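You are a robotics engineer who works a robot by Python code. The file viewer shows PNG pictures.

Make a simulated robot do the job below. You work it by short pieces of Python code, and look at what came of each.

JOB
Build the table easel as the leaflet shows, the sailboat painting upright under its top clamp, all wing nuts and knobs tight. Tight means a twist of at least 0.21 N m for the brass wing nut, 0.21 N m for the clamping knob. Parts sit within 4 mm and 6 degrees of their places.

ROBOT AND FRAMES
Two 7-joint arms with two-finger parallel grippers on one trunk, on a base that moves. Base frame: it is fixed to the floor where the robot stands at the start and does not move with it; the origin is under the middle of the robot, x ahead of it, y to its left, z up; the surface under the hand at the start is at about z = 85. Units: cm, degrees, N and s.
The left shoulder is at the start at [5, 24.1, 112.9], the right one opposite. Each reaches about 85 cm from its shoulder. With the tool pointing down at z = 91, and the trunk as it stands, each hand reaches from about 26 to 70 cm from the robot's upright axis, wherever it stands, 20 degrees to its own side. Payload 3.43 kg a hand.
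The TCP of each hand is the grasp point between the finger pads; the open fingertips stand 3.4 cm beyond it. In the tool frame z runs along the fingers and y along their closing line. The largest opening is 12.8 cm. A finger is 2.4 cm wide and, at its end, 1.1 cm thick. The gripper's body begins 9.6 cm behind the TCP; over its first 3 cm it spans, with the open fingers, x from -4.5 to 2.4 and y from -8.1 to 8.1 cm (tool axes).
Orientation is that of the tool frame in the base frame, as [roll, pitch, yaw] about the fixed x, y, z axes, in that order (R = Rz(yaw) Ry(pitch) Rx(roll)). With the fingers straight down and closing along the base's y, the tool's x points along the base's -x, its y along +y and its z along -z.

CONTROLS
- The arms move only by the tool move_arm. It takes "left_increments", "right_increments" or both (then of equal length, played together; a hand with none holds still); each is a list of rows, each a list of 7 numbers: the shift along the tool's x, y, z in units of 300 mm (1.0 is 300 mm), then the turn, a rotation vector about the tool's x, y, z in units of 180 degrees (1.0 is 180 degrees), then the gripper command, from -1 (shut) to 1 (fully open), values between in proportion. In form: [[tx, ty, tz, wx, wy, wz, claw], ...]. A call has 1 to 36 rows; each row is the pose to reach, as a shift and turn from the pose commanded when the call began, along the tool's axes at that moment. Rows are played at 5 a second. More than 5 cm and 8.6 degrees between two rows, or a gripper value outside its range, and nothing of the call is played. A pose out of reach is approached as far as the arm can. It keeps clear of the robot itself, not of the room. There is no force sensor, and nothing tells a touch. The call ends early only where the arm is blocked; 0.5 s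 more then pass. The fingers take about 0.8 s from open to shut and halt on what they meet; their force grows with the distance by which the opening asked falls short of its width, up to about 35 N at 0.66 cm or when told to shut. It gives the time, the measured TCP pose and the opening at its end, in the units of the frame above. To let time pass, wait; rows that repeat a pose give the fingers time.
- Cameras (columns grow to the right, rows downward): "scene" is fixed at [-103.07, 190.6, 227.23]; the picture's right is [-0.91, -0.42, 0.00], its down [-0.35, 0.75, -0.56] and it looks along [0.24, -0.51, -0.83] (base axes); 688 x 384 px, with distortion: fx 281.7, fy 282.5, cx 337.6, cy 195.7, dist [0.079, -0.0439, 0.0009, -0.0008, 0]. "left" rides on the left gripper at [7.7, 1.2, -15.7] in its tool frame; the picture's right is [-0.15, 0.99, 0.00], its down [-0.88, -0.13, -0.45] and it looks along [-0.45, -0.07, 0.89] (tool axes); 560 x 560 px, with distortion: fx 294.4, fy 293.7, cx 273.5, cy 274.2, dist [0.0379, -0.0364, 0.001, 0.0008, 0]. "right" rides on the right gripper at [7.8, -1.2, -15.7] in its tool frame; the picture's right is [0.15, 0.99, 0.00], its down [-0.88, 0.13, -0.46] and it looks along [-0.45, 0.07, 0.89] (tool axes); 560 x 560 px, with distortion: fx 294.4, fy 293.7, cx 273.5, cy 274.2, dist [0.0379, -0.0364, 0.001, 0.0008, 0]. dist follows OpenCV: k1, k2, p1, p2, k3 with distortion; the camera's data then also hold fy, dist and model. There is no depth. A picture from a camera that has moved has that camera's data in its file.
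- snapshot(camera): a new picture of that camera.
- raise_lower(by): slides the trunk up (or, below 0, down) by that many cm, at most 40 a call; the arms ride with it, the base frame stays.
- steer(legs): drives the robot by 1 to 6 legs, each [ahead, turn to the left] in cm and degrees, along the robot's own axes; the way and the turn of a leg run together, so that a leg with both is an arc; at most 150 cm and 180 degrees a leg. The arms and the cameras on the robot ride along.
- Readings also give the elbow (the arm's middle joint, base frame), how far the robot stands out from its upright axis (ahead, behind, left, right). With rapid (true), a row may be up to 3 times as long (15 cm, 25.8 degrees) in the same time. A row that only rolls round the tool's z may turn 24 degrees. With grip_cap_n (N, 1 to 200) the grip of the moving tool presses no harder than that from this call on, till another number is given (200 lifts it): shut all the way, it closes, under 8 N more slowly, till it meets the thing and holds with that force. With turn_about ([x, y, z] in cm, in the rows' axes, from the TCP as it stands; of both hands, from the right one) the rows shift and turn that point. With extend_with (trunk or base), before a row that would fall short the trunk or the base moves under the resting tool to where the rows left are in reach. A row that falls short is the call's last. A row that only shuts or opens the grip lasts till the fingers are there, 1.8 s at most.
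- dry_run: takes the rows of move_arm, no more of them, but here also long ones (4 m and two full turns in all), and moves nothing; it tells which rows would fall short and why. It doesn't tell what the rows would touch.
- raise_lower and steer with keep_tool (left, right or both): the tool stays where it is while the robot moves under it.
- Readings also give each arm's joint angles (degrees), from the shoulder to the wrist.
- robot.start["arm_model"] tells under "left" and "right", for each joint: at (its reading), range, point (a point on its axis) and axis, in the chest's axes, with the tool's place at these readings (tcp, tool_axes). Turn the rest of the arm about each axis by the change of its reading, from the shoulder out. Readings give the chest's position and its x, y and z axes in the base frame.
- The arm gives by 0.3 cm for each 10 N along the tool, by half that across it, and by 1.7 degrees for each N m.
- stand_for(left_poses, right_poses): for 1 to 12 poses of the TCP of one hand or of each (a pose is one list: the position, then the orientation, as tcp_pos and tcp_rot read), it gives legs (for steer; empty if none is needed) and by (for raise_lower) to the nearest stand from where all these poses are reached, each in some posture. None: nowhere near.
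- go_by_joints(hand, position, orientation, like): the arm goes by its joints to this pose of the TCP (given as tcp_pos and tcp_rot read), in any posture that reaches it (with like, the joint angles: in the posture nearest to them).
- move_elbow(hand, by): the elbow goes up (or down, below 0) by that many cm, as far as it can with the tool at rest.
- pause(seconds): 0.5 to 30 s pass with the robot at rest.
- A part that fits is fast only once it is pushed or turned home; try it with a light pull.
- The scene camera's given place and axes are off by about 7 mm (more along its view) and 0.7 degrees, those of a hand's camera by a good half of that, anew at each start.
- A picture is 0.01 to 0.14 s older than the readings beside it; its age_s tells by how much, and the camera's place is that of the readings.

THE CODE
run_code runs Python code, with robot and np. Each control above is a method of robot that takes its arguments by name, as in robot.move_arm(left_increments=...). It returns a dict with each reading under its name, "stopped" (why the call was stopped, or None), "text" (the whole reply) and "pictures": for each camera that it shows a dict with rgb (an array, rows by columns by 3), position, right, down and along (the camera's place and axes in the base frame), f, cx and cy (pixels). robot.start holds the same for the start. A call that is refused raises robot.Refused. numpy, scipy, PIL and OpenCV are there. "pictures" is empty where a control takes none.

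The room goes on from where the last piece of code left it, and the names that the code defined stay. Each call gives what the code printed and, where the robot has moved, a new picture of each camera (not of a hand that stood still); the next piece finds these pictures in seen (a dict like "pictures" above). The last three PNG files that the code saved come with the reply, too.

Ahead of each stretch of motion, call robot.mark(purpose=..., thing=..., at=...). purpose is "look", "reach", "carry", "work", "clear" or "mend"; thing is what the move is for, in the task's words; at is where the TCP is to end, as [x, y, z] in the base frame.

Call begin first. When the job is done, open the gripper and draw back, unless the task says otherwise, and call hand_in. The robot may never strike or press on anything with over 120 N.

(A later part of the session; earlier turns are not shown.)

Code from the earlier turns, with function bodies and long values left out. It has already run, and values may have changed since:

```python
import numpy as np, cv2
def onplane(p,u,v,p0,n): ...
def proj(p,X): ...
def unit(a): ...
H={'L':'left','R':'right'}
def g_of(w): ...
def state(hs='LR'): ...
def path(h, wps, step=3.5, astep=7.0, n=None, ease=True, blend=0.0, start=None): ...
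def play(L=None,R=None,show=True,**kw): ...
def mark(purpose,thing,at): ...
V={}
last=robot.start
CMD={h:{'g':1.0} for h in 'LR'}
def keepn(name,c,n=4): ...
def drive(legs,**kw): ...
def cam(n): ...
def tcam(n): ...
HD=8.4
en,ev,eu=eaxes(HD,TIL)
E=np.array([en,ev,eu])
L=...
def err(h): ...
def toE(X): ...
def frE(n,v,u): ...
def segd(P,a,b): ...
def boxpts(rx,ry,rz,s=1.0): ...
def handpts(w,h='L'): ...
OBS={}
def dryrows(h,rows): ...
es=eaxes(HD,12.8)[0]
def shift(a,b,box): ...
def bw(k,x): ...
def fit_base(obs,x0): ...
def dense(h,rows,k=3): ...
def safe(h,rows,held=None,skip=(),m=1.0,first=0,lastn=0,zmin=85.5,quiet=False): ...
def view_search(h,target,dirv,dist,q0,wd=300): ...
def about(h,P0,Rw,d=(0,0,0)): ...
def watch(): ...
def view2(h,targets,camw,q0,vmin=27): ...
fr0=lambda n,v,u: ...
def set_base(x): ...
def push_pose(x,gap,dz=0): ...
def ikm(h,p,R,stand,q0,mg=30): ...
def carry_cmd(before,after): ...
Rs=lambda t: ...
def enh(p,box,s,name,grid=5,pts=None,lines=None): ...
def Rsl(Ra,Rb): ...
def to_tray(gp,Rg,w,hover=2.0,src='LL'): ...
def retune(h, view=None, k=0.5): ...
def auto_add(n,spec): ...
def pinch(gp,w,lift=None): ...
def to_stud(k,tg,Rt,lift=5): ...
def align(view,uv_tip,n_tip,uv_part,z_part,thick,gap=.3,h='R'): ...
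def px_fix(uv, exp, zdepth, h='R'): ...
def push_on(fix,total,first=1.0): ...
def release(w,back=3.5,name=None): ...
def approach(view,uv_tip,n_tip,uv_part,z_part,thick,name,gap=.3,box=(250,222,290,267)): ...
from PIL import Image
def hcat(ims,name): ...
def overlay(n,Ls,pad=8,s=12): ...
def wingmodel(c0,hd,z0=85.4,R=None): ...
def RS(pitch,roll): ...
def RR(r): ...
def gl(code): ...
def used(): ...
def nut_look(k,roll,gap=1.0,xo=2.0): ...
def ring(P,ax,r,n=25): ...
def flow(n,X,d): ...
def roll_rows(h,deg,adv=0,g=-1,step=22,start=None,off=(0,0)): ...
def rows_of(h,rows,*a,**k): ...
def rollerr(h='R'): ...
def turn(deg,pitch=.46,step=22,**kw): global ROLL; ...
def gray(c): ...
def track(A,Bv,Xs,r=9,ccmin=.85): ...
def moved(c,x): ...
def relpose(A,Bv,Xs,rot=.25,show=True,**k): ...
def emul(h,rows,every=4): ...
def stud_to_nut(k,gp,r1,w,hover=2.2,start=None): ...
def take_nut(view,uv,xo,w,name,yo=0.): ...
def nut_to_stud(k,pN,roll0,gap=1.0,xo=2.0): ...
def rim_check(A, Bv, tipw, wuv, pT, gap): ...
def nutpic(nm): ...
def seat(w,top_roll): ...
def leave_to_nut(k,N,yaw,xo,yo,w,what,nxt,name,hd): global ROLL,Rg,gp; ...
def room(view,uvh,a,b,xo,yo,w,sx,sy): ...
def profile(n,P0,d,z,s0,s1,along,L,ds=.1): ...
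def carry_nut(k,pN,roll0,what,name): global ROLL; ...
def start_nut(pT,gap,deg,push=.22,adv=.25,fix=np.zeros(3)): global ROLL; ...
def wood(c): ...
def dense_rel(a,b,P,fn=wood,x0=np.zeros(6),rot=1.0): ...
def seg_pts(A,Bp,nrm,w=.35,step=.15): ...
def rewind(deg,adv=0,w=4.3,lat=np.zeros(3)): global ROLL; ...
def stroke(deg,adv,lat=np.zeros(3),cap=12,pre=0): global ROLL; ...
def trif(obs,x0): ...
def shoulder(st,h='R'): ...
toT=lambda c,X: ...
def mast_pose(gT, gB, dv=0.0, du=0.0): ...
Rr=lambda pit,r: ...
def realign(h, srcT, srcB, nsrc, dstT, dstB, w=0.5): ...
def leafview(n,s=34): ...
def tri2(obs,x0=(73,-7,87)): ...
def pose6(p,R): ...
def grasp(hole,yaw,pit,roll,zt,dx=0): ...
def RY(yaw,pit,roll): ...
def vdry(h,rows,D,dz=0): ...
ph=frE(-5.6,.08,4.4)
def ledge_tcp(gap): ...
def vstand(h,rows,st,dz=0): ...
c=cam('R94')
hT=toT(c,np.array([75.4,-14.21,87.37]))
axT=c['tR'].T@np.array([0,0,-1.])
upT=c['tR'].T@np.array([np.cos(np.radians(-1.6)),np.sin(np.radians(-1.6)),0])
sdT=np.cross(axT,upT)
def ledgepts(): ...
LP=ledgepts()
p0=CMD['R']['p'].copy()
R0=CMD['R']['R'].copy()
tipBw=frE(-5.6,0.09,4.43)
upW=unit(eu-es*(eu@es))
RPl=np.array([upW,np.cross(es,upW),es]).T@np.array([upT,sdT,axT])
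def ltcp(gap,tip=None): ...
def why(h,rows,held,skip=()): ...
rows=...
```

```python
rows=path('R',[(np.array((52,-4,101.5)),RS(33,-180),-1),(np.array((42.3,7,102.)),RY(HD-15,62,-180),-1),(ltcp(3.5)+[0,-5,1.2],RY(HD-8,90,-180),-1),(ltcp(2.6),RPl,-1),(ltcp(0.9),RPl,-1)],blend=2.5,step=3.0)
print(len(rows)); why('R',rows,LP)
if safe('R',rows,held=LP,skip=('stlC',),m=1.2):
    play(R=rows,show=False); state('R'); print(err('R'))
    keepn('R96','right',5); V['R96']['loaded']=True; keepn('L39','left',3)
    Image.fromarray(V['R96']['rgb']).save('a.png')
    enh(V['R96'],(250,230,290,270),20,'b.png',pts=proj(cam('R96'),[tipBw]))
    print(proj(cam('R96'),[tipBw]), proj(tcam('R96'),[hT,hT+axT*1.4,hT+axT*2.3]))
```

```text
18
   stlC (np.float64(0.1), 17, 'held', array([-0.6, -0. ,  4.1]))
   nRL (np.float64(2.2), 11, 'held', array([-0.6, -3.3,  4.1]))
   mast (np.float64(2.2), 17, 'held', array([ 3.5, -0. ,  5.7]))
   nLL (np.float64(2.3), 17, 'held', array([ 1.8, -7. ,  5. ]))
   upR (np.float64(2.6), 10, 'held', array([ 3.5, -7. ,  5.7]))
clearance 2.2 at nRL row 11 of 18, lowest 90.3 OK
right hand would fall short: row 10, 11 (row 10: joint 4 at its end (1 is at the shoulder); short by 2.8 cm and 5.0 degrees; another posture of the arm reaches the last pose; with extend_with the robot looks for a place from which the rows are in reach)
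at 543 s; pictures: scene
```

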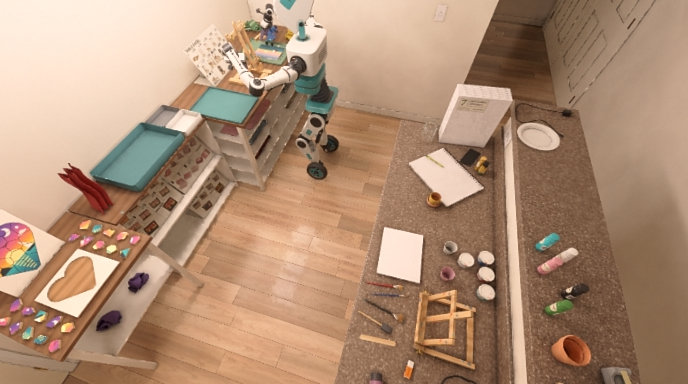

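```python
print([j['range'] for j in robot.start['arm_model']['right']['joints']] if 'joints' in robot.start['arm_model']['right'] else robot.start['arm_model']['right'].keys())
def clr(h,rows,held,skip=()):
    w_=1e9
    for i,(p,R,g) in enumerate(dense(h,rows)):
        w=(g+1)*6.4; Pn=handpts(max(w,last[H[h]+'_gripper_width']) if g<=-1 else w,h)
        if held is not None: Pn=np.vstack([Pn,held])
        W=p+Pn@R.T
        for k,(a,b,r) in OBS.items():
            if k not in skip: w_=min(w_,segd(W,a,b).min()-r)
    return w_
res=[]
for v2 in [(42.5,7,101),(43,7,100),(43.5,7,102),(42,8,99)]:
  for pit in (48,55,62):
    for dy in (-15,-25):
      rows=path('R',[(np.array((52,-4,101.)),RS(30,-180),-1),(np.array(v2,float),RY(HD+dy,pit,-180),-1),(ltcp(3.5)+[0,-5,.7],RY(HD-8,86,-180),-1),(ltcp(2.6),RPl,-1),(ltcp(0.9),RPl,-1)],blend=2.5,step=3.0)
      t=robot.dry_run(right_increments=rows_of('R',rows))['text']; ok='every row is in reach' in t
      c_=clr('R',rows,LP,('stlC',)); res.append((ok,round(c_,2),v2,pit,dy,rows)); print(res[-1][:5],len(rows))
```

```text
dict_keys(['at', 'range', 'point', 'axis', 'slides', 'tcp', 'tool_axes'])
(False, np.float64(0.36), (42.5, 7, 101), 48, -15) 19
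(False, np.float64(0.57), (42.5, 7, 101), 48, -25) 19
(True, np.float64(0.78), (42.5, 7, 101), 55, -15) 18
(False, np.float64(0.95), (42.5, 7, 101), 55, -25) 19
(True, np.float64(1.27), (42.5, 7, 101), 62, -15) 19
(False, np.float64(1.35), (42.5, 7, 101), 62, -25) 19
(False, np.float64(-0.25), (43, 7, 100), 48, -15) 19
(False, np.float64(-0.01), (43, 7, 100), 48, -25) 19
(True, np.float64(0.17), (43, 7, 100), 55, -15) 18
(False, np.float64(0.39), (43, 7, 100), 55, -25) 19
(True, np.float64(0.65), (43, 7, 100), 62, -15) 19
(False, np.float64(0.77), (43, 7, 100), 62, -25) 19
(False, np.float64(1.1), (43.5, 7, 102), 48, -15) 19
(False, np.float64(1.23), (43.5, 7, 102), 48, -25) 19
(True, np.float64(1.43), (43.5, 7, 102), 55, -15) 18
(False, np.float64(1.41), (43.5, 7, 102), 55, -25) 19
(True, np.float64(1.56), (43.5, 7, 102), 62, -15) 19
(False, np.float64(1.44), (43.5, 7, 102), 62, -25) 20
(False, np.float64(-1.11), (42, 8, 99), 48, -15) 19
(False, np.float64(-0.75), (42, 8, 99), 48, -25) 20
(True, np.float64(-0.61), (42, 8, 99), 55, -15) 18
(False, np.float64(-0.33), (42, 8, 99), 55, -25) 19
(True, np.float64(-0.11), (42, 8, 99), 62, -15) 18
(False, np.float64(0.08), (42, 8, 99), 62, -25) 19
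at 543 s; pictures: scene
```

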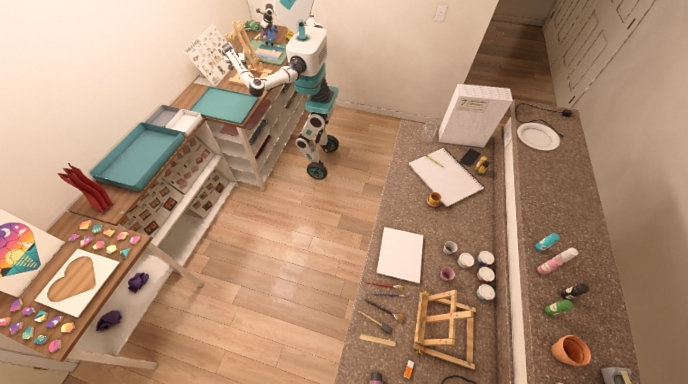

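```python
rows=[r for r in res if r[0] and r[1]>1.5][0][5]
if safe('R',rows,held=LP,skip=('stlC',),m=1.2):
    play(R=rows,show=False); state('R'); print(err('R'))
    keepn('R96','right',5); V['R96']['loaded']=True; keepn('L39','left',3)
    Image.fromarray(V['R96']['rgb']).save('a.png')
    enh(V['R96'],(250,230,290,270),20,'b.png',pts=proj(cam('R96'),[tipBw]))
    print(proj(cam('R96'),[tipBw]), proj(tcam('R96'),[hT,hT+axT*1.4,hT+axT*2.3]))
```

```text
clearance 1.6 at nRL row 11 of 19, lowest 90.3 OK
R pos [39.1  25.88 97.27] rot [  -1.   -81.3 -170. ] w 6.32 | meas-cmd [ 0.09 -0.03 -0.03] [0.06 0.33 0.15] 
   q [35.2, 18.6, -90.3, 115.8, -63.7, -92.6, -96.0] elbow [21.17, -7.24, 92.31]
t 547.0 stopped None base [-4.92, 21.05, 8.2] chest [-5.3, 21.31, 116.86]
(array([ 0.09, -0.05, -0.01]), array([0.08, 0.31, 0.17]))
means [181.1, 188.9, 188.3, 185.2, 173.7]
means [170.6, 170.0, 163.2]
[[267.09 248.53]] [[269.34 249.2 ]
 [268.47 248.98]
 [267.96 248.85]]
at 547 s; pictures: scene, right, a.png, b.png
```

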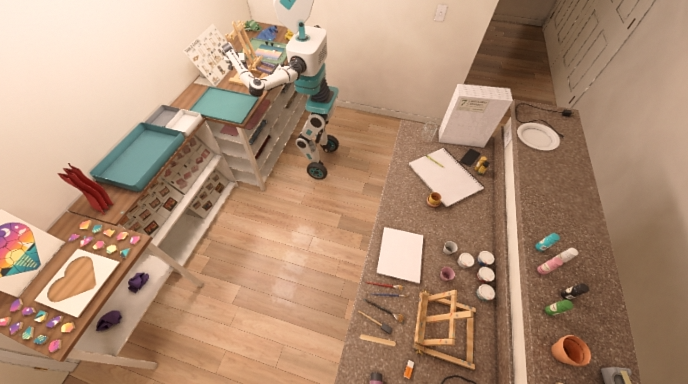

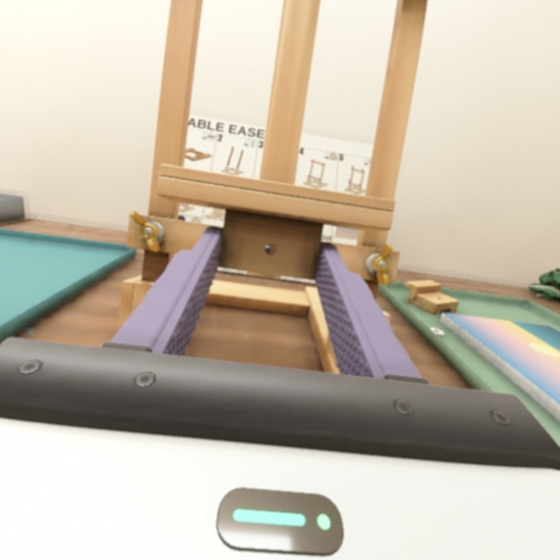

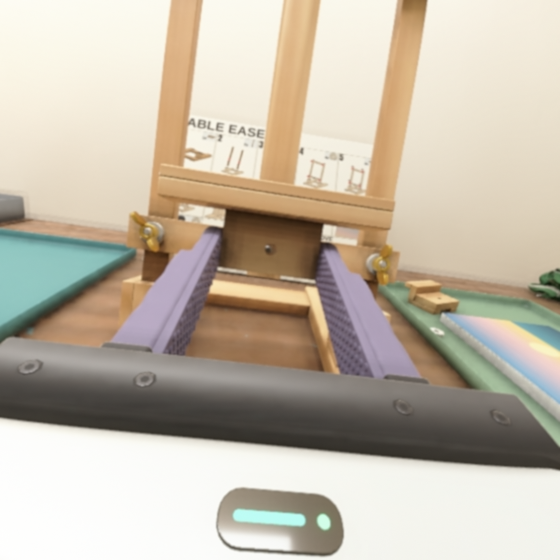

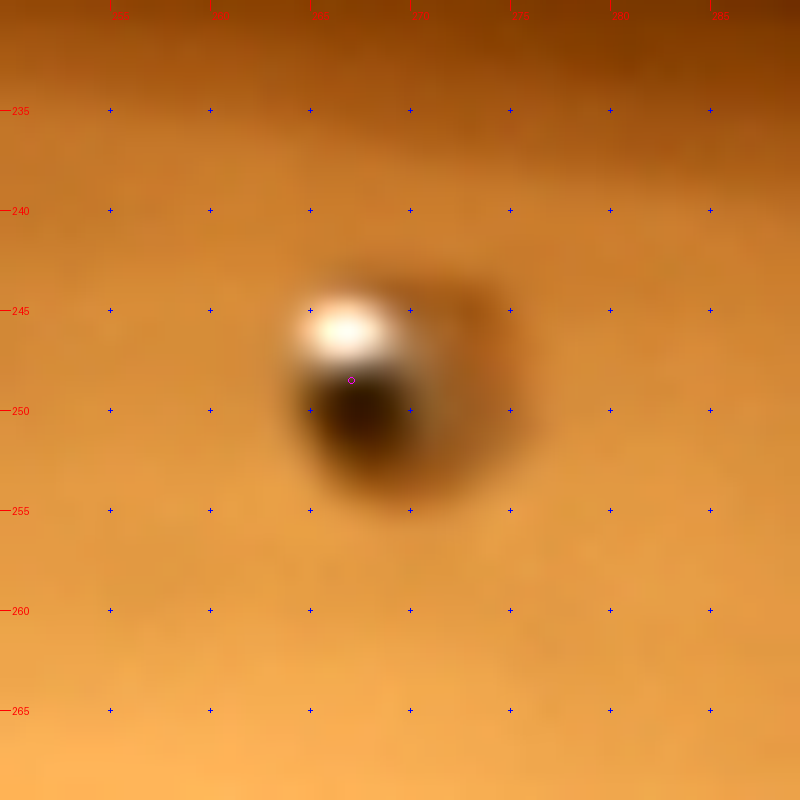

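```python
enh(V['R95'],(255,235,285,265),16,'t1.png'); enh(V['R96'],(255,235,285,265),16,'t2.png'); enh(V['R94'],(255,235,285,265),16,'t0.png'); hcat(['t0.png','t1.png','t2.png'],'a.png')
print(shift(V['R95'],V['R96'],(222,240,262,268)),shift(V['R95'],V['R96'],(300,215,335,260)))
c=cam('R96')
L=[[frE(-2.65,v,u) for u in (8,20)] for v in (-1.4+.09,1.4+.09)]
overlay(c,L+[[c['tp']+c['tR']@(hT+upT*a+sdT*b+axT*d) for a,b,d in [(4.1,-7,-1.5),(4.1,7,-1.5)]]]+[ring(frE(-3.9,v,4.43),es,.2) for v in (-9.5,9.5)],s=4,pad=20).save('b.png')
```

```text
Traceback (most recent call last):
  File "code215", line 2, in <module>
    print(shift(V['R95'],V['R96'],(222,240,262,268)),shift(V['R95'],V['R96'],(300,215,335,260)))
          ~~~~~^^^^^^^^^^^^^^^^^^^^^^^^^^^^^^^^^^^^^
  File "code55", line 5, in shift
    cc,W=cv2.findTransformECC(f(a),f(b),W,cv2.MOTION_TRANSLATION,(3,50,1e-5),None,1); return W[:,2].round(2),round(cc,3)
         ~~~~~~~~~~~~~~~~~~~~^^^^^^^^^^^^^^^^^^^^^^^^^^^^^^^^^^^^^^^^^^^^^^^^^^^^^^^
cv2.error: OpenCV(4.12.0) /io/opencv/modules/video/src/ecc.cpp:574: error: (-7:Iterations do not converge) NaN encountered. in function 'findTransformECC'
at 547 s; pictures: t2.png, t0.png, a.png
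```

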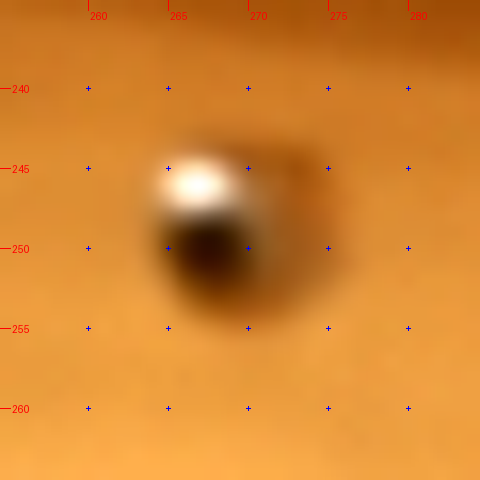

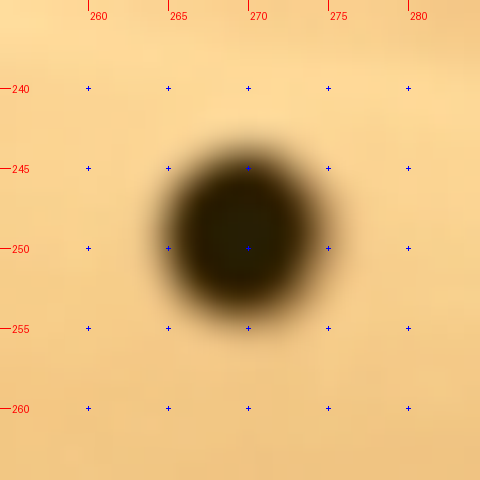

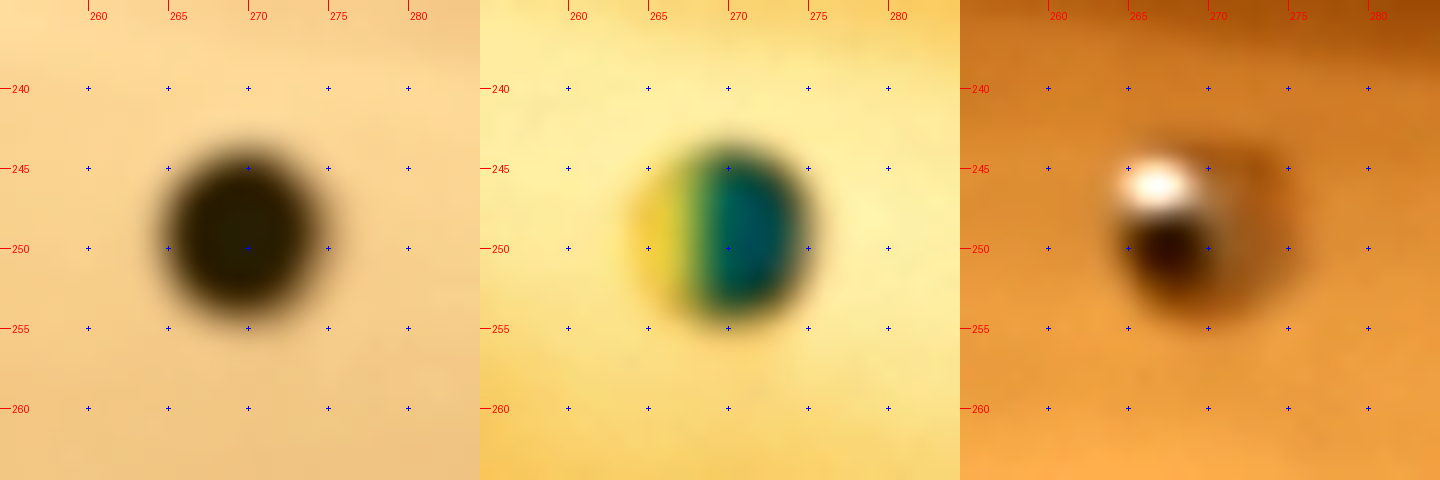

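```python
fix=px_fix((267.2,248.0),(268.5,248.85),(hT+axT*2.3)[2]); fix=fix-es*(fix@es); print(E@fix)
push_on(fix,2.9)
keepn('R97','right',5); V['R97']['loaded']=True
enh(V['R97'],(255,235,285,265),16,'a.png')
Image.fromarray(V['R97']['rgb']).crop((100,130,440,330)).resize((1360,800),Image.BICUBIC).save('b.png')
for nm in ('R96','R97'):
    print(nm,proj(cam(nm),[frE(-3.9,9.5,4.43),frE(-3.9,-9.5,4.43)]))
```

```text
[0.   0.1  0.05]
(array([-0.34,  0.02,  0.08]), array([ 0.17,  0.51, -0.01]))
means [174.2, 190.3, 182.4, 181.0, 189.8]
R96 [[141.9  230.76]
 [386.33 264.28]]
R97 [[128.88 230.59]
 [403.61 267.96]]
at 549 s; pictures: scene, right, a.png, b.png
```

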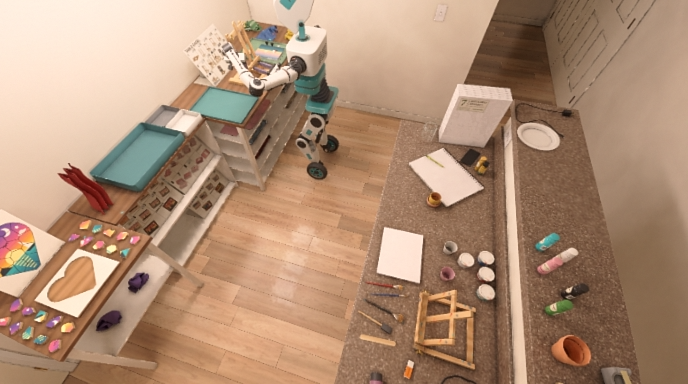

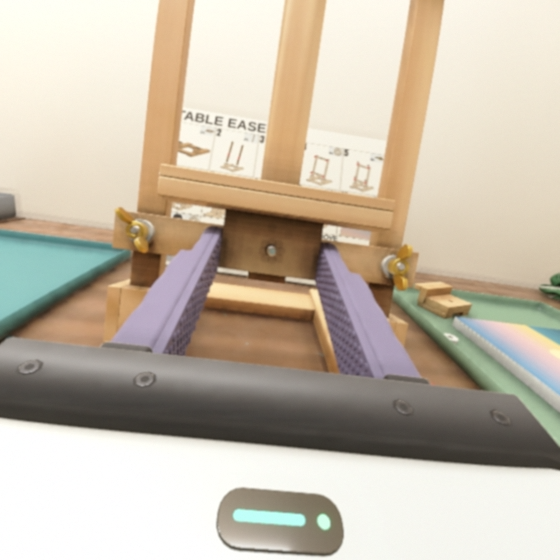

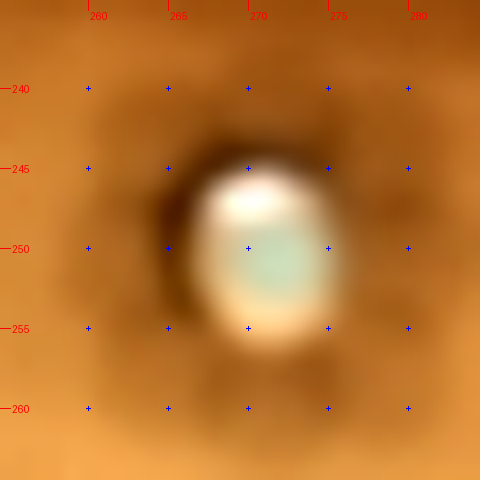

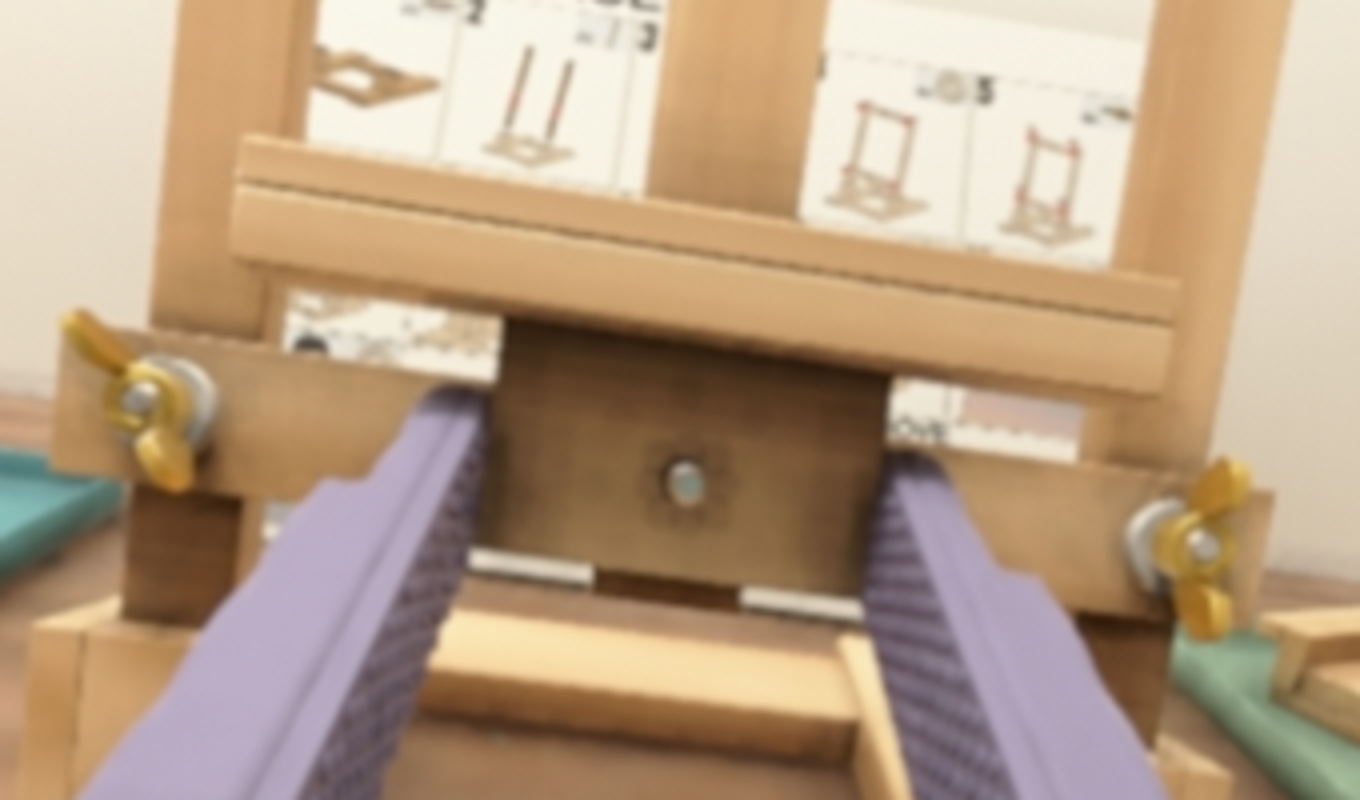

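```python
for nm in ('R96','R97'):
    c=cam(nm); print(nm,toE(c['tp']),toE(V[nm]['cp']), toE(V[nm]['position']) if 'position' in V[nm] else '')
enh(V['R96'],(130,212,170,252),10,'t0.png'); enh(V['R96'],(358,245,398,285),10,'t1.png'); enh(V['R97'],(115,210,155,250),10,'t2.png'); enh(V['R97'],(380,247,420,287),10,'t3.png'); hcat(['t0.png','t1.png','t2.png','t3.png'],'a.png')
keepn('L40','left',4); Image.fromarray(V['L40']['rgb']).save('b.png')
```

```text
R96 [-9.82 -0.03  3.17] [-9.93  0.05  3.16] [-27.23   1.07   4.89]
R97 [-7.28  0.11  3.22] [-7.03  0.15  3.17] [-24.54   1.16   4.91]
means [168.9, 178.7, 161.9, 170.0]
at 549 s; pictures: t3.png, a.png, b.png
```

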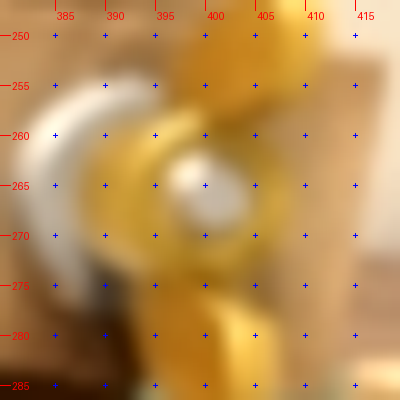

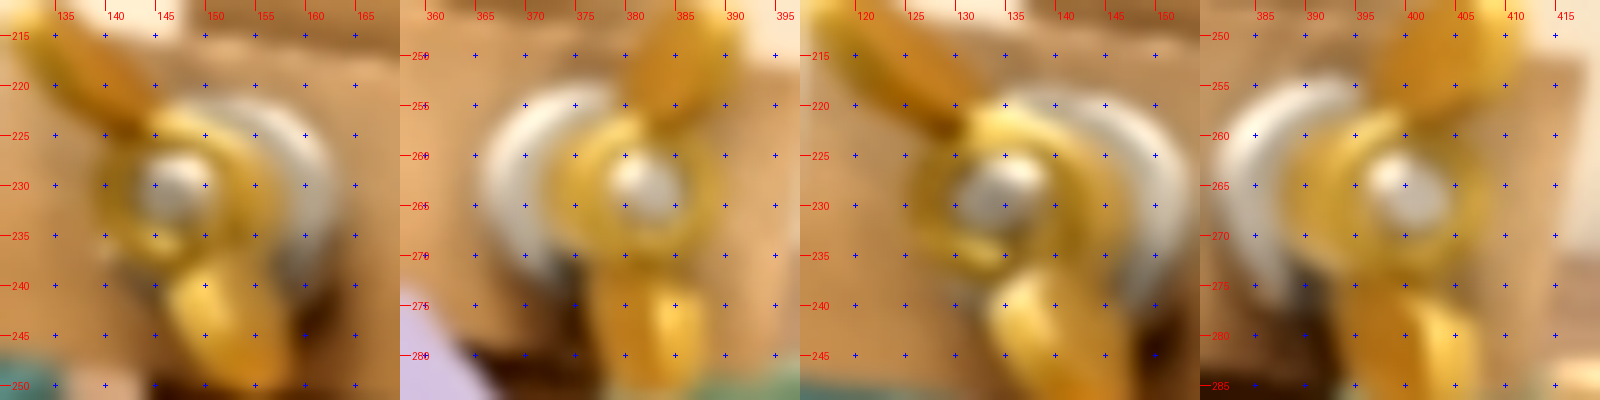

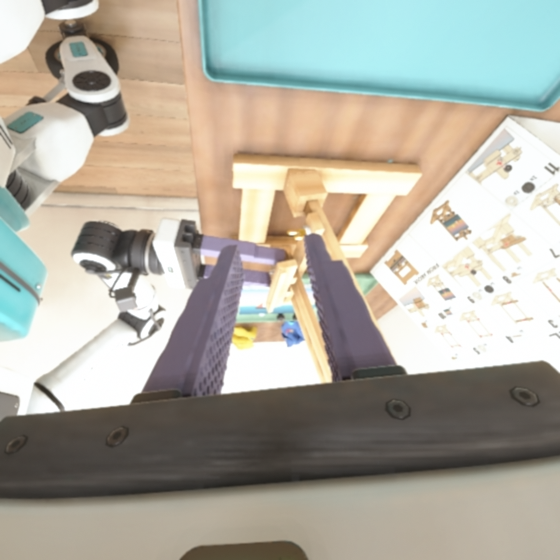

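```python
print('easel shift in left cam',shift(V['L39'],V['L40'],(235,150,425,200)),shift(V['L39'],V['L40'],(325,300,345,370)))
p1=CMD['R']['p'].copy(); R1=CMD['R']['R']
play(R=[(p1+es*s,R1,-1) for s in (.3,.6,.85,1.0)],show=False); print(err('R'))
keepn('R98','right',5); V['R98']['loaded']=True; keepn('L41','left',4)
print('easel shift in left cam',shift(V['L40'],V['L41'],(235,150,425,200)),shift(V['L40'],V['L41'],(325,300,345,370)))
c=cam('R98'); print(toE(c['tp']),toE(V['R98']['cp']),toE(V['R98']['position']))
enh(V['R98'],(110,210,150,250),10,'t2.png'); enh(V['R98'],(387,247,427,287),10,'t3.png'); enh(V['R98'],(250,230,290,270),10,'t1.png'); hcat(['t2.png','t1.png','t3.png'],'a.png')
enh(V['L41'],(250,215,330,315),9,'b.png',grid=10)
```

```text
easel shift in left cam (array([ 0.05, -0.  ], dtype=float32), 0.999) (array([0.11, 0.03], dtype=float32), 0.992)
(array([-0.05, -0.01, -0.  ]), array([ 0.11,  0.41, -0.03]))
means [178.7, 189.3, 177.7, 192.1, 179.1]
means [169.4, 165.4, 164.3, 172.2]
easel shift in left cam (array([0.05, 0.03], dtype=float32), 0.999) (array([-0.13,  0.01], dtype=float32), 0.954)
[-6.09  0.09  3.13] [-6.03  0.15  3.16] [-23.58   1.18   4.81]
at 550 s; pictures: scene, right, t1.png, a.png, b.png
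```

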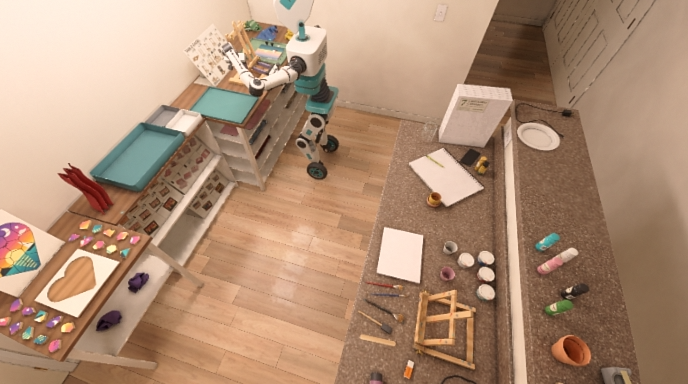

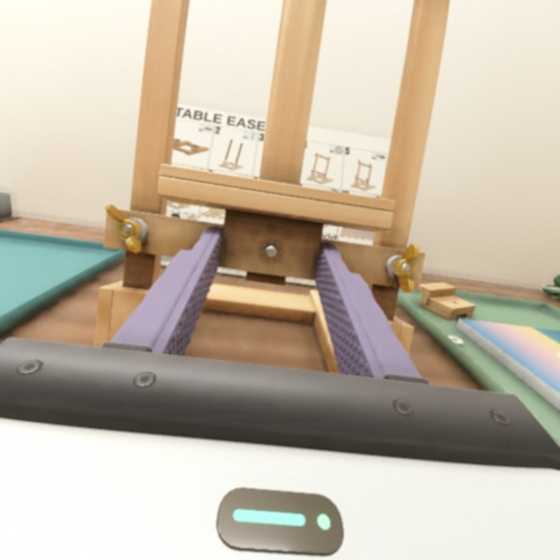

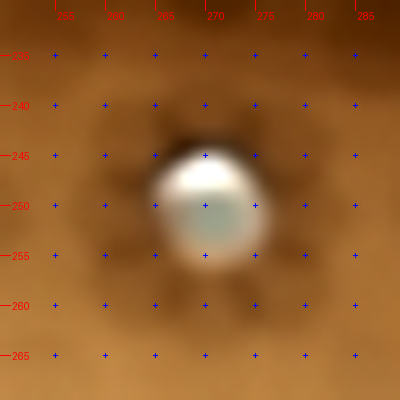

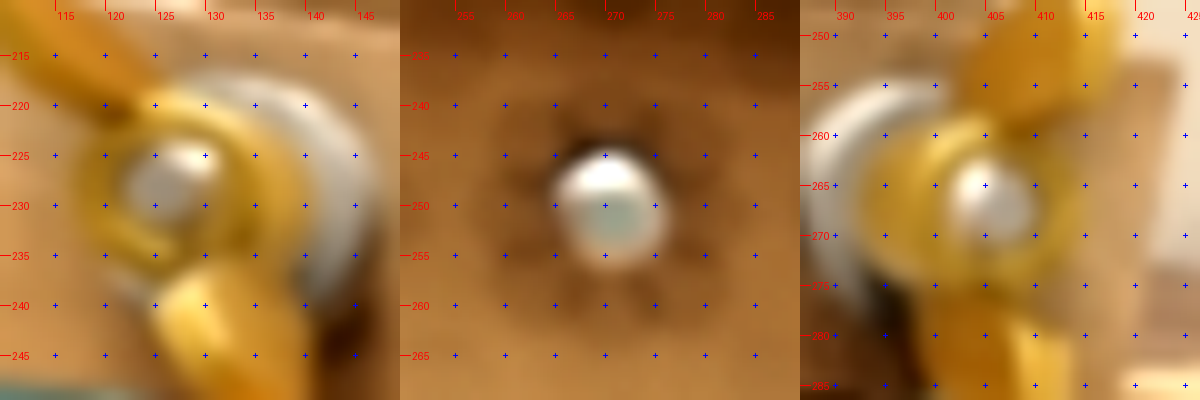

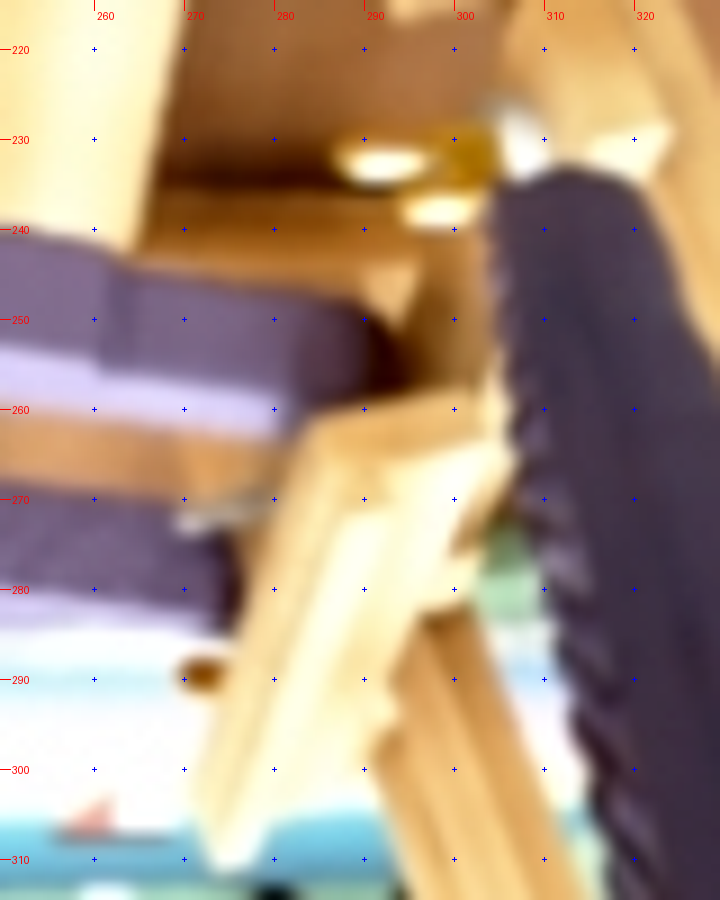

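```python
p1=CMD['R']['p'].copy(); R1=CMD['R']['R']
play(R=[(p1+es*s,R1,-1) for s in (.1,.2)],show=False); print(err('R'))
keepn('R99','right',5); V['R99']['loaded']=True; keepn('L42','left',4)
print('easel shift in left cam',shift(V['L41'],V['L42'],(235,150,425,200)),shift(V['L41'],V['L42'],(325,300,345,370)), 'hand',shift(V['L41'],V['L42'],(80,215,200,290)))
a=shift(V['R98'],V['R99'],(105,205,150,255)); b=shift(V['R98'],V['R99'],(385,240,425,292)); print(a,b,'travel',(b[0][0]-a[0][0])/280*20)
print('ledge in hand',shift(V['R98'],V['R99'],(165,170,260,215)),shift(V['R98'],V['R99'],(310,190,390,228)))
```

```text
(array([-0.19,  0.02,  0.  ]), array([0.16, 0.22, 0.09]))
means [181.1, 188.6, 190.6, 192.2, 178.9]
means [151.3, 166.1, 170.7, 160.2]
easel shift in left cam (array([ 0.07, -0.06], dtype=float32), 0.999) (array([0.13, 0.08], dtype=float32), 0.99) hand (array([ 0.42, -0.61], dtype=float32), 0.995)
(array([0.04, 0.27], dtype=float32), 0.988) (array([0.57, 0.01], dtype=float32), 0.99) travel 0.03785714
ledge in hand (array([0.07, 0.04], dtype=float32), 0.997) (array([0.05, 0.02], dtype=float32), 0.997)
at 551 s; pictures: scene
```

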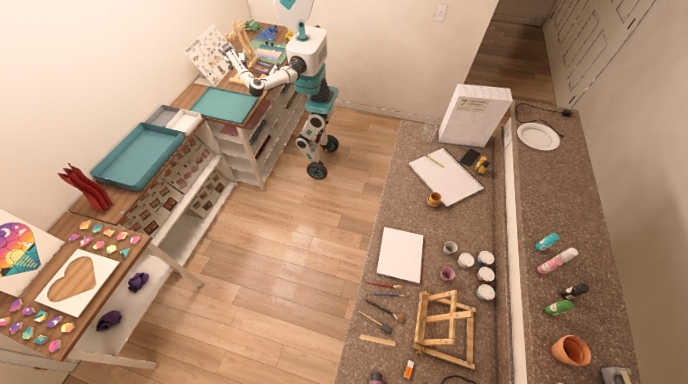

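```python
p1=CMD['R']['p']-es*.12; R1=CMD['R']['R']; g1=g_of(7.6)
rows=[(p1,R1,-1),(p1,R1,g1),(p1,R1,g1),(p1,R1,g1)]+path('R',[(p1-es*4.2,R1,g1)],start=(p1,R1,g1),n=3)
if dryrows('R',rows):
    mark('clear','ledge',list(p1-es*4.2)); play(R=rows,show=False); print(err('R'))
    keepn('R100','right',5); keepn('L43','left',4)
    Image.fromarray(V['R100']['rgb']).crop((130,140,410,320)).resize((1400,900),Image.BICUBIC).save('a.png')
    enh(V['L43'],(250,215,330,315),9,'b.png',grid=10)
```

```text
(array([ 0.02, -0.03, -0.1 ]), array([0.13, 0.21, 0.08]))
means [178.4, 182.2, 197.5, 176.9, 192.3]
means [160.2, 168.2, 170.5, 164.1]
at 553 s; pictures: scene, right, a.png, b.png
```

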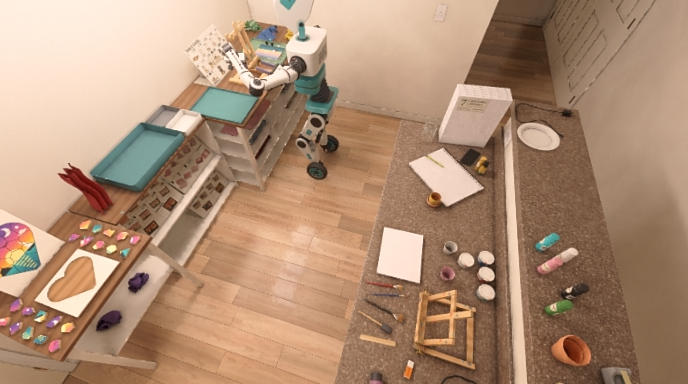

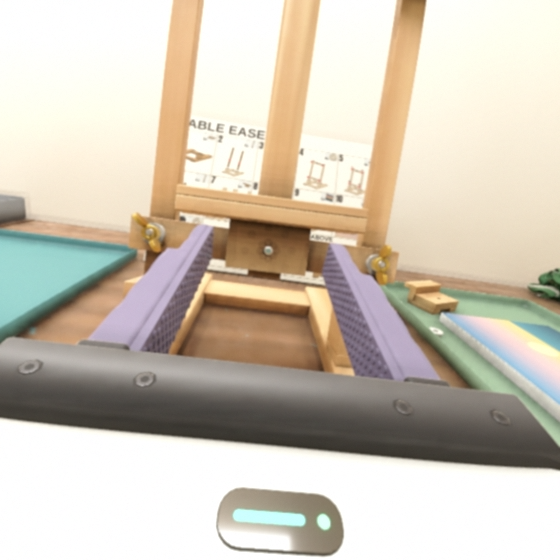

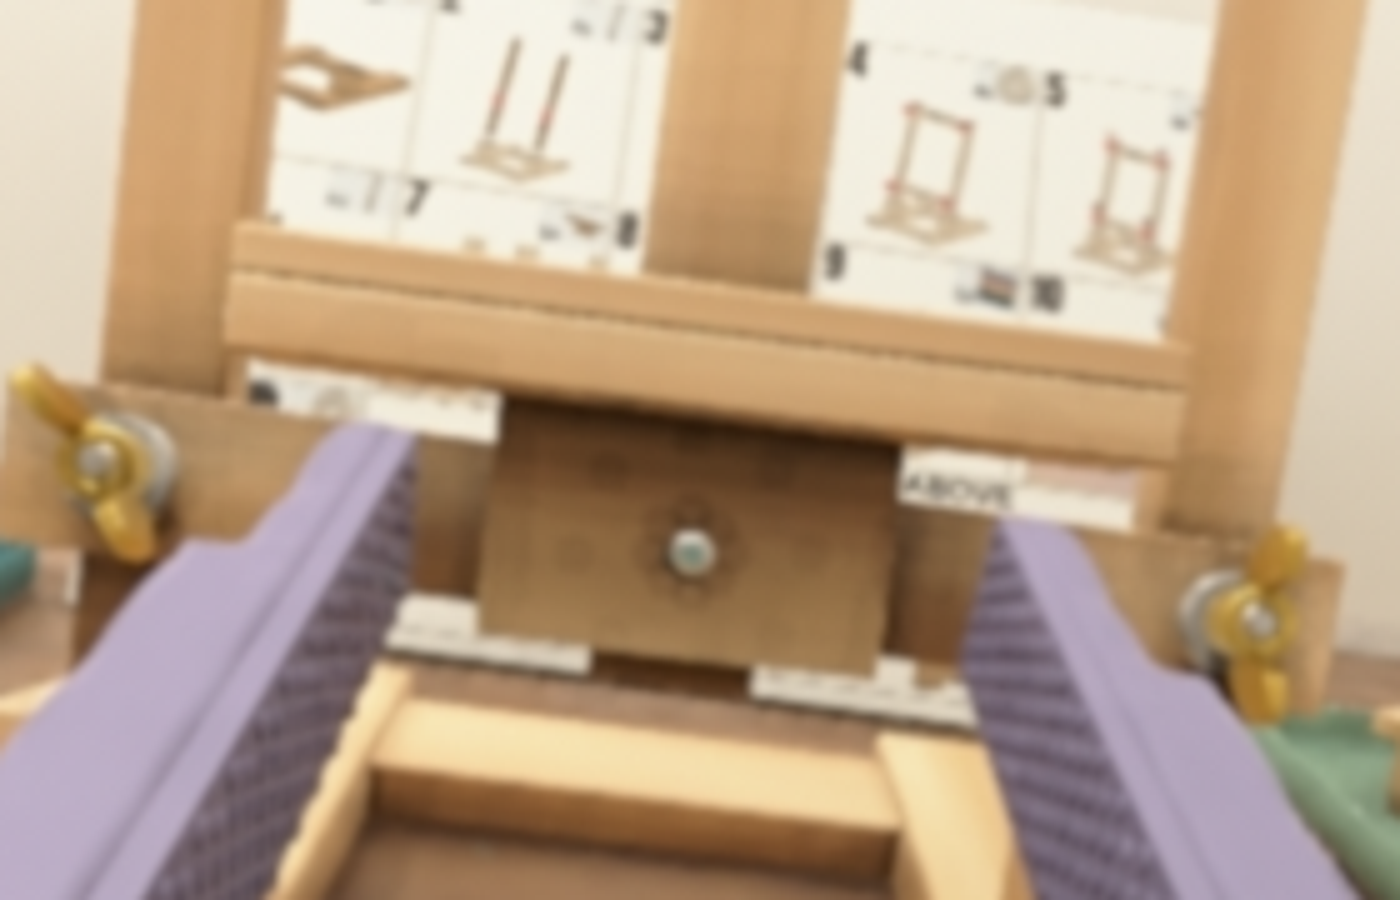

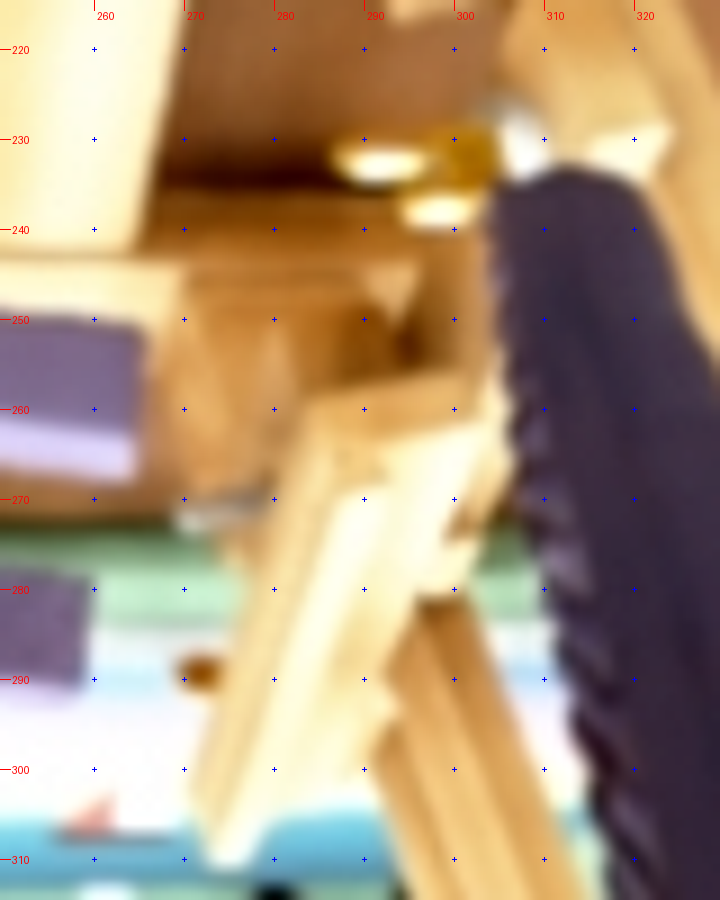

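```python
V['R100']['loaded']=True
for nm,a,b in [('lipTL',(160.5,164),(177.4,184.4)),('shBL',(157.5,194.5),(174.4,209)),('lipTR',(395,199.5),(368.4,209)),('shBR',(391,229.5),(366,234))]:
    X,e=tri2([('R99',np.array(a)-.5),('R100',np.array(b)-.5)],x0=tuple(tipBw)); print(nm,toE(X),e)
X,e=tri2([('R100',np.array([267.7,250.0])),('L43',np.array([269.3,272.3]))],x0=tuple(tipBw)); print('tip',toE(X),e)
c=cam('R100')
print('tip on plane',toE(onplane(c,267.7,250.0,tipBw,en)))
for nm,uv in [('shBL',(174.4,209)),('shBR',(366,234)),('lipTL',(177.4,184.4)),('lipTR',(368.4,209)),('seamL',(176.4,194)),('seamR',(367.5,217.3))]:
    print(nm,[toE(onplane(c,uv[0]-.5,uv[1]-.5,frE(n_,0,0),en)) for n_ in (-5.0,-5.5)])
for nm,uv in [('blockBL',(225.5,266)),('blockBR',(305,274.6))]: print(nm,toE(onplane(c,uv[0]-.5,uv[1]-.5,frE(-4.1,0,0),en)))
c=cam('L43')
for nm,uv in [('lipTL',(284.3,268.5)),('shBL',(283.5,258.8)),('shBLback',(302,255.5)),('lipTR',(273,311))]:
    print(nm,toE(onplane(c,*uv,frE(0,7.1 if 'L' in nm else -6.9,0),ev)))
```

```text
lipTL [-6.62  6.6   8.04] 2.1820409886832124
shBL [-5.45  7.    6.54] 2.816518498188259
lipTR [-5.85 -6.6   8.28] 0.3623818348395105
shBR [-5.32 -6.92  6.58] 0.8852161686725992
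tip [-5.93  0.12  4.34] 0.16963576812401016
tip on plane [-5.6   0.11  4.33]
shBL [array([-5.  ,  7.2 ,  6.37]), array([-5.5 ,  7.06,  6.33])]
shBR [array([-5.  , -7.05,  6.54]), array([-5.5 , -6.87,  6.5 ])]
lipTL [array([-5.  ,  7.16,  8.12]), array([-5.5 ,  7.02,  8.04])]
lipTR [array([-5.  , -6.91,  8.39]), array([-5.5 , -6.73,  8.31])]
seamL [array([-5.  ,  7.17,  7.44]), array([-5.5 ,  7.03,  7.38])]
seamR [array([-5.  , -6.95,  7.78]), array([-5.5 , -6.77,  7.71])]
blockBL [-4.1   3.18  2.65]
blockBR [-4.1  -3.09  2.8 ]
lipTL [-5.78  7.1   7.76]
shBL [-5.44  7.1   6.32]
shBLback [-2.79  7.1   6.33]
lipTR [-5.47 -6.9   8.26]
at 553 s; pictures: none, as the robot has not moved
```

```python
OBS['shelf']=(frE(-4.4,-6.2,7.25),frE(-4.4,6.3,7.25),1.4)
OBS['block']=(frE(-2.9,-2.1,4.4),frE(-2.9,2.2,4.4),1.5)
W6=np.array([55.5,-21.63,85.8]); RW=RY(-42,0,-180); gw=g_of(2.4)
pW=np.array([W6[0],W6[1],88.85])
rows=path('R',[(ltcp(2.5)+[0,-6,1.5],RY(HD-9,86,-180),g_of(6)),(np.array((44,6,102.)),RY(HD-17,60,-180),g_of(4)),(np.array((52,-10,99.)),RY(-25,25,-180),gw),(pW+[0,0,3.5],RW,gw)],blend=3,step=3.6)
print(len(rows)); why('R',rows,None); emul('R',rows,4)
if safe('R',rows,m=1.0):
    mark('reach','washer for the ledge knob',list(pW)); play(R=rows,show=False); state('R')
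    keepn('R101','right',5); c=cam('R101'); uv=proj(c,[W6])[0]; print(uv)
    Image.fromarray(V['R101']['rgb']).resize((1120,1120),Image.BICUBIC).save('a.png')
```

```text
19
   shelf (np.float64(1.3), 3, 'hand', array([ 1.2, -3.9,  3.4]))
   nRL (np.float64(1.5), 4, 'hand', array([-1.2, -3.7,  3.4]))
   stlC (np.float64(1.7), 1, 'hand', array([-1.2, -3.4,  3.4]))
   block (np.float64(2.6), 0, 'hand', array([-1.2, -3.7,  3.4]))
   stlR (np.float64(3.3), 4, 'hand', array([-1.2, -3.7,  3.4]))
[38.5 24.7 97.8] [ 34.  19. -89. 119. -62. -95. -99.] 0.0 elbow [21. -8. 92.]
[ 40.7  13.4 100.3] [  34.   28.  -68.  140.  -33. -109. -114.] 0.0 elbow [ 21. -12.  94.]
[ 46.    2.1 100.9] [  35.   36.  -32.  137.   10. -114. -122.] 0.0 elbow [ 22. -17.  97.]
[51.  -8.7 98.6] [  43.   44.  -20.  111.   36. -115. -126.] 0.0 elbow [ 23. -20. 101.]
[ 54.7 -19.   93.9] [  54.   43.  -18.   71.   42. -113. -136.] 0.0 elbow [ 25. -20. 105.]
[ 55.5 -21.6  92.4] [  60.   42.  -20.   55.   40. -111. -141.] 0.0 elbow [ 27. -19. 107.]
clearance 1.3 at shelf row 3 of 19, lowest 88.9 OK
right hand would fall short: row 11, 12, 13, 14, 15, 16, 17, 18, 19 (row 11: joint 6, 7 at its end (1 is at the shoulder); short by 1.8 cm and 4.0 degrees; another posture of the arm reaches the last pose; with extend_with the robot looks for a place from which the rows are in reach)
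at 553 s; pictures: scene
```

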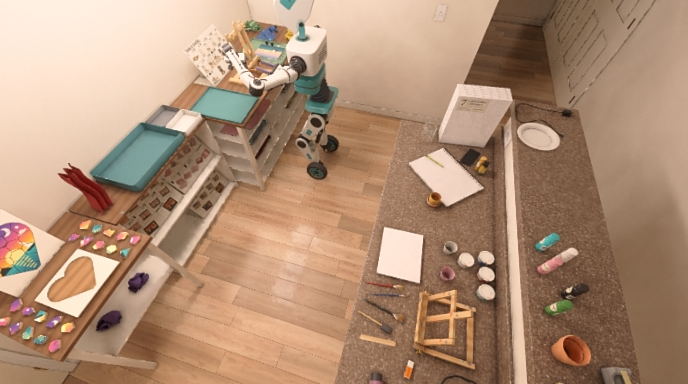

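```python
print(robot.start['arm_model']['right']['range'])
def drytxt(h,rows):
    t=robot.dry_run(**{H[h]+'_increments':rows_of(h,rows[:36])})['text']; return 'ok' if 'every row is in reach' in t else t[28:150]
res=[]
for ro in (-180,-160,-140,-110,-80):
  for v2,v3 in [((44,6,102.),(52,-10,99.)),((45,4,101.),(55,-10,97.))]:
    RW=RY(-42,0,ro)
    rows=path('R',[(ltcp(2.5)+[0,-6,1.5],RY(HD-9,86,-180+(ro+180)*.25),g_of(6)),(np.array(v2),RY(HD-17,60,-180+(ro+180)*.55),g_of(4)),(np.array(v3),RY(-25,25,-180+(ro+180)*.85),gw),(pW+[0,0,3.5],RW,gw)],blend=3,step=3.6)
    print(ro,v2,len(rows),round(clr('R',rows,None),1),drytxt('R',rows))
```

```text
[[-66.0, 170.0], [-23.0, 147.0], [-147.0, 147.0], [2.0, 144.0], [-164.0, 164.0], [-115.0, 115.0], [-172.0, 172.0]]
-180 (44, 6, 102.0) 19 1.3  row 11, 12, 13, 14, 15, 16, 17, 18, 19 (row 11: joint 6, 7 at its end (1 is at the shoulder); short by 1.8 cm and 4.0 deg
-180 (45, 4, 101.0) 19 1.3 ok
-160 (44, 6, 102.0) 20 1.4  row 14 (row 14: joint 6, 7 at its end (1 is at the shoulder); short by 1.8 cm and 4.0 degrees; another posture of the arm
-160 (45, 4, 101.0) 20 1.3 ok
-140 (44, 6, 102.0) 21 1.4 ok
-140 (45, 4, 101.0) 21 1.3 ok
-110 (44, 6, 102.0) 23 1.6 ok
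-110 (45, 4, 101.0) 23 1.5 ok
-80 (44, 6, 102.0) 26 1.7 ok
-80 (45, 4, 101.0) 26 1.6 ok
at 553 s; pictures: scene
```

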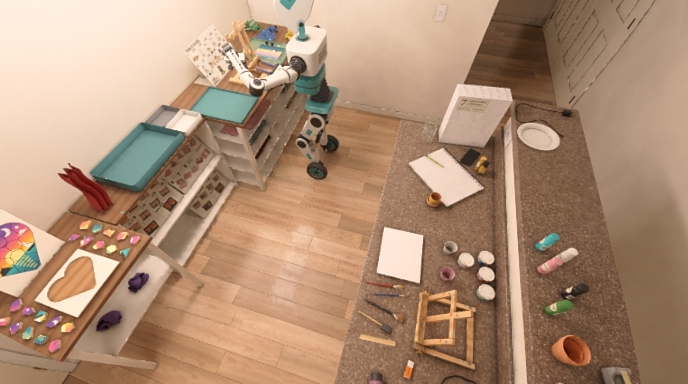

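```python
ro=-140; RW=RY(-42,0,ro)
rows=path('R',[(ltcp(2.5)+[0,-6,1.5],RY(HD-9,86,-180+(ro+180)*.25),g_of(6)),(np.array((45,4,101.)),RY(HD-17,60,-180+(ro+180)*.55),g_of(4)),(np.array((55,-10,97.)),RY(-25,25,-180+(ro+180)*.85),gw),(pW+[0,0,3.5],RW,gw)],blend=3,step=3.6)
if safe('R',rows,m=1.0):
    mark('reach','washer for the ledge knob',list(pW)); play(R=rows,show=False); state('R')
    keepn('R101','right',5); c=cam('R101'); uv=proj(c,[W6])[0]; print(uv)
    Image.fromarray(V['R101']['rgb']).resize((1120,1120),Image.BICUBIC).save('a.png')
```

```text
clearance 1.3 at nRL row 5 of 21, lowest 88.9 OK
R pos [ 55.42 -21.84  92.34] rot [-179.9   -0.2  -81.7] w 2.36 | meas-cmd [-0.08 -0.21 -0.01] [-0.18 -0.13  0.3 ] 
   q [58.9, 40.5, -16.2, 54.9, 37.0, -111.6, -102.6] elbow [27.14, -18.01, 106.39]
t 558.4 stopped None base [-4.92, 21.05, 8.2] chest [-5.18, 21.39, 116.99]
means [169.2, 150.1, 153.0, 164.2, 154.1]
[268.89 236.46]
at 558 s; pictures: scene, right, a.png
```

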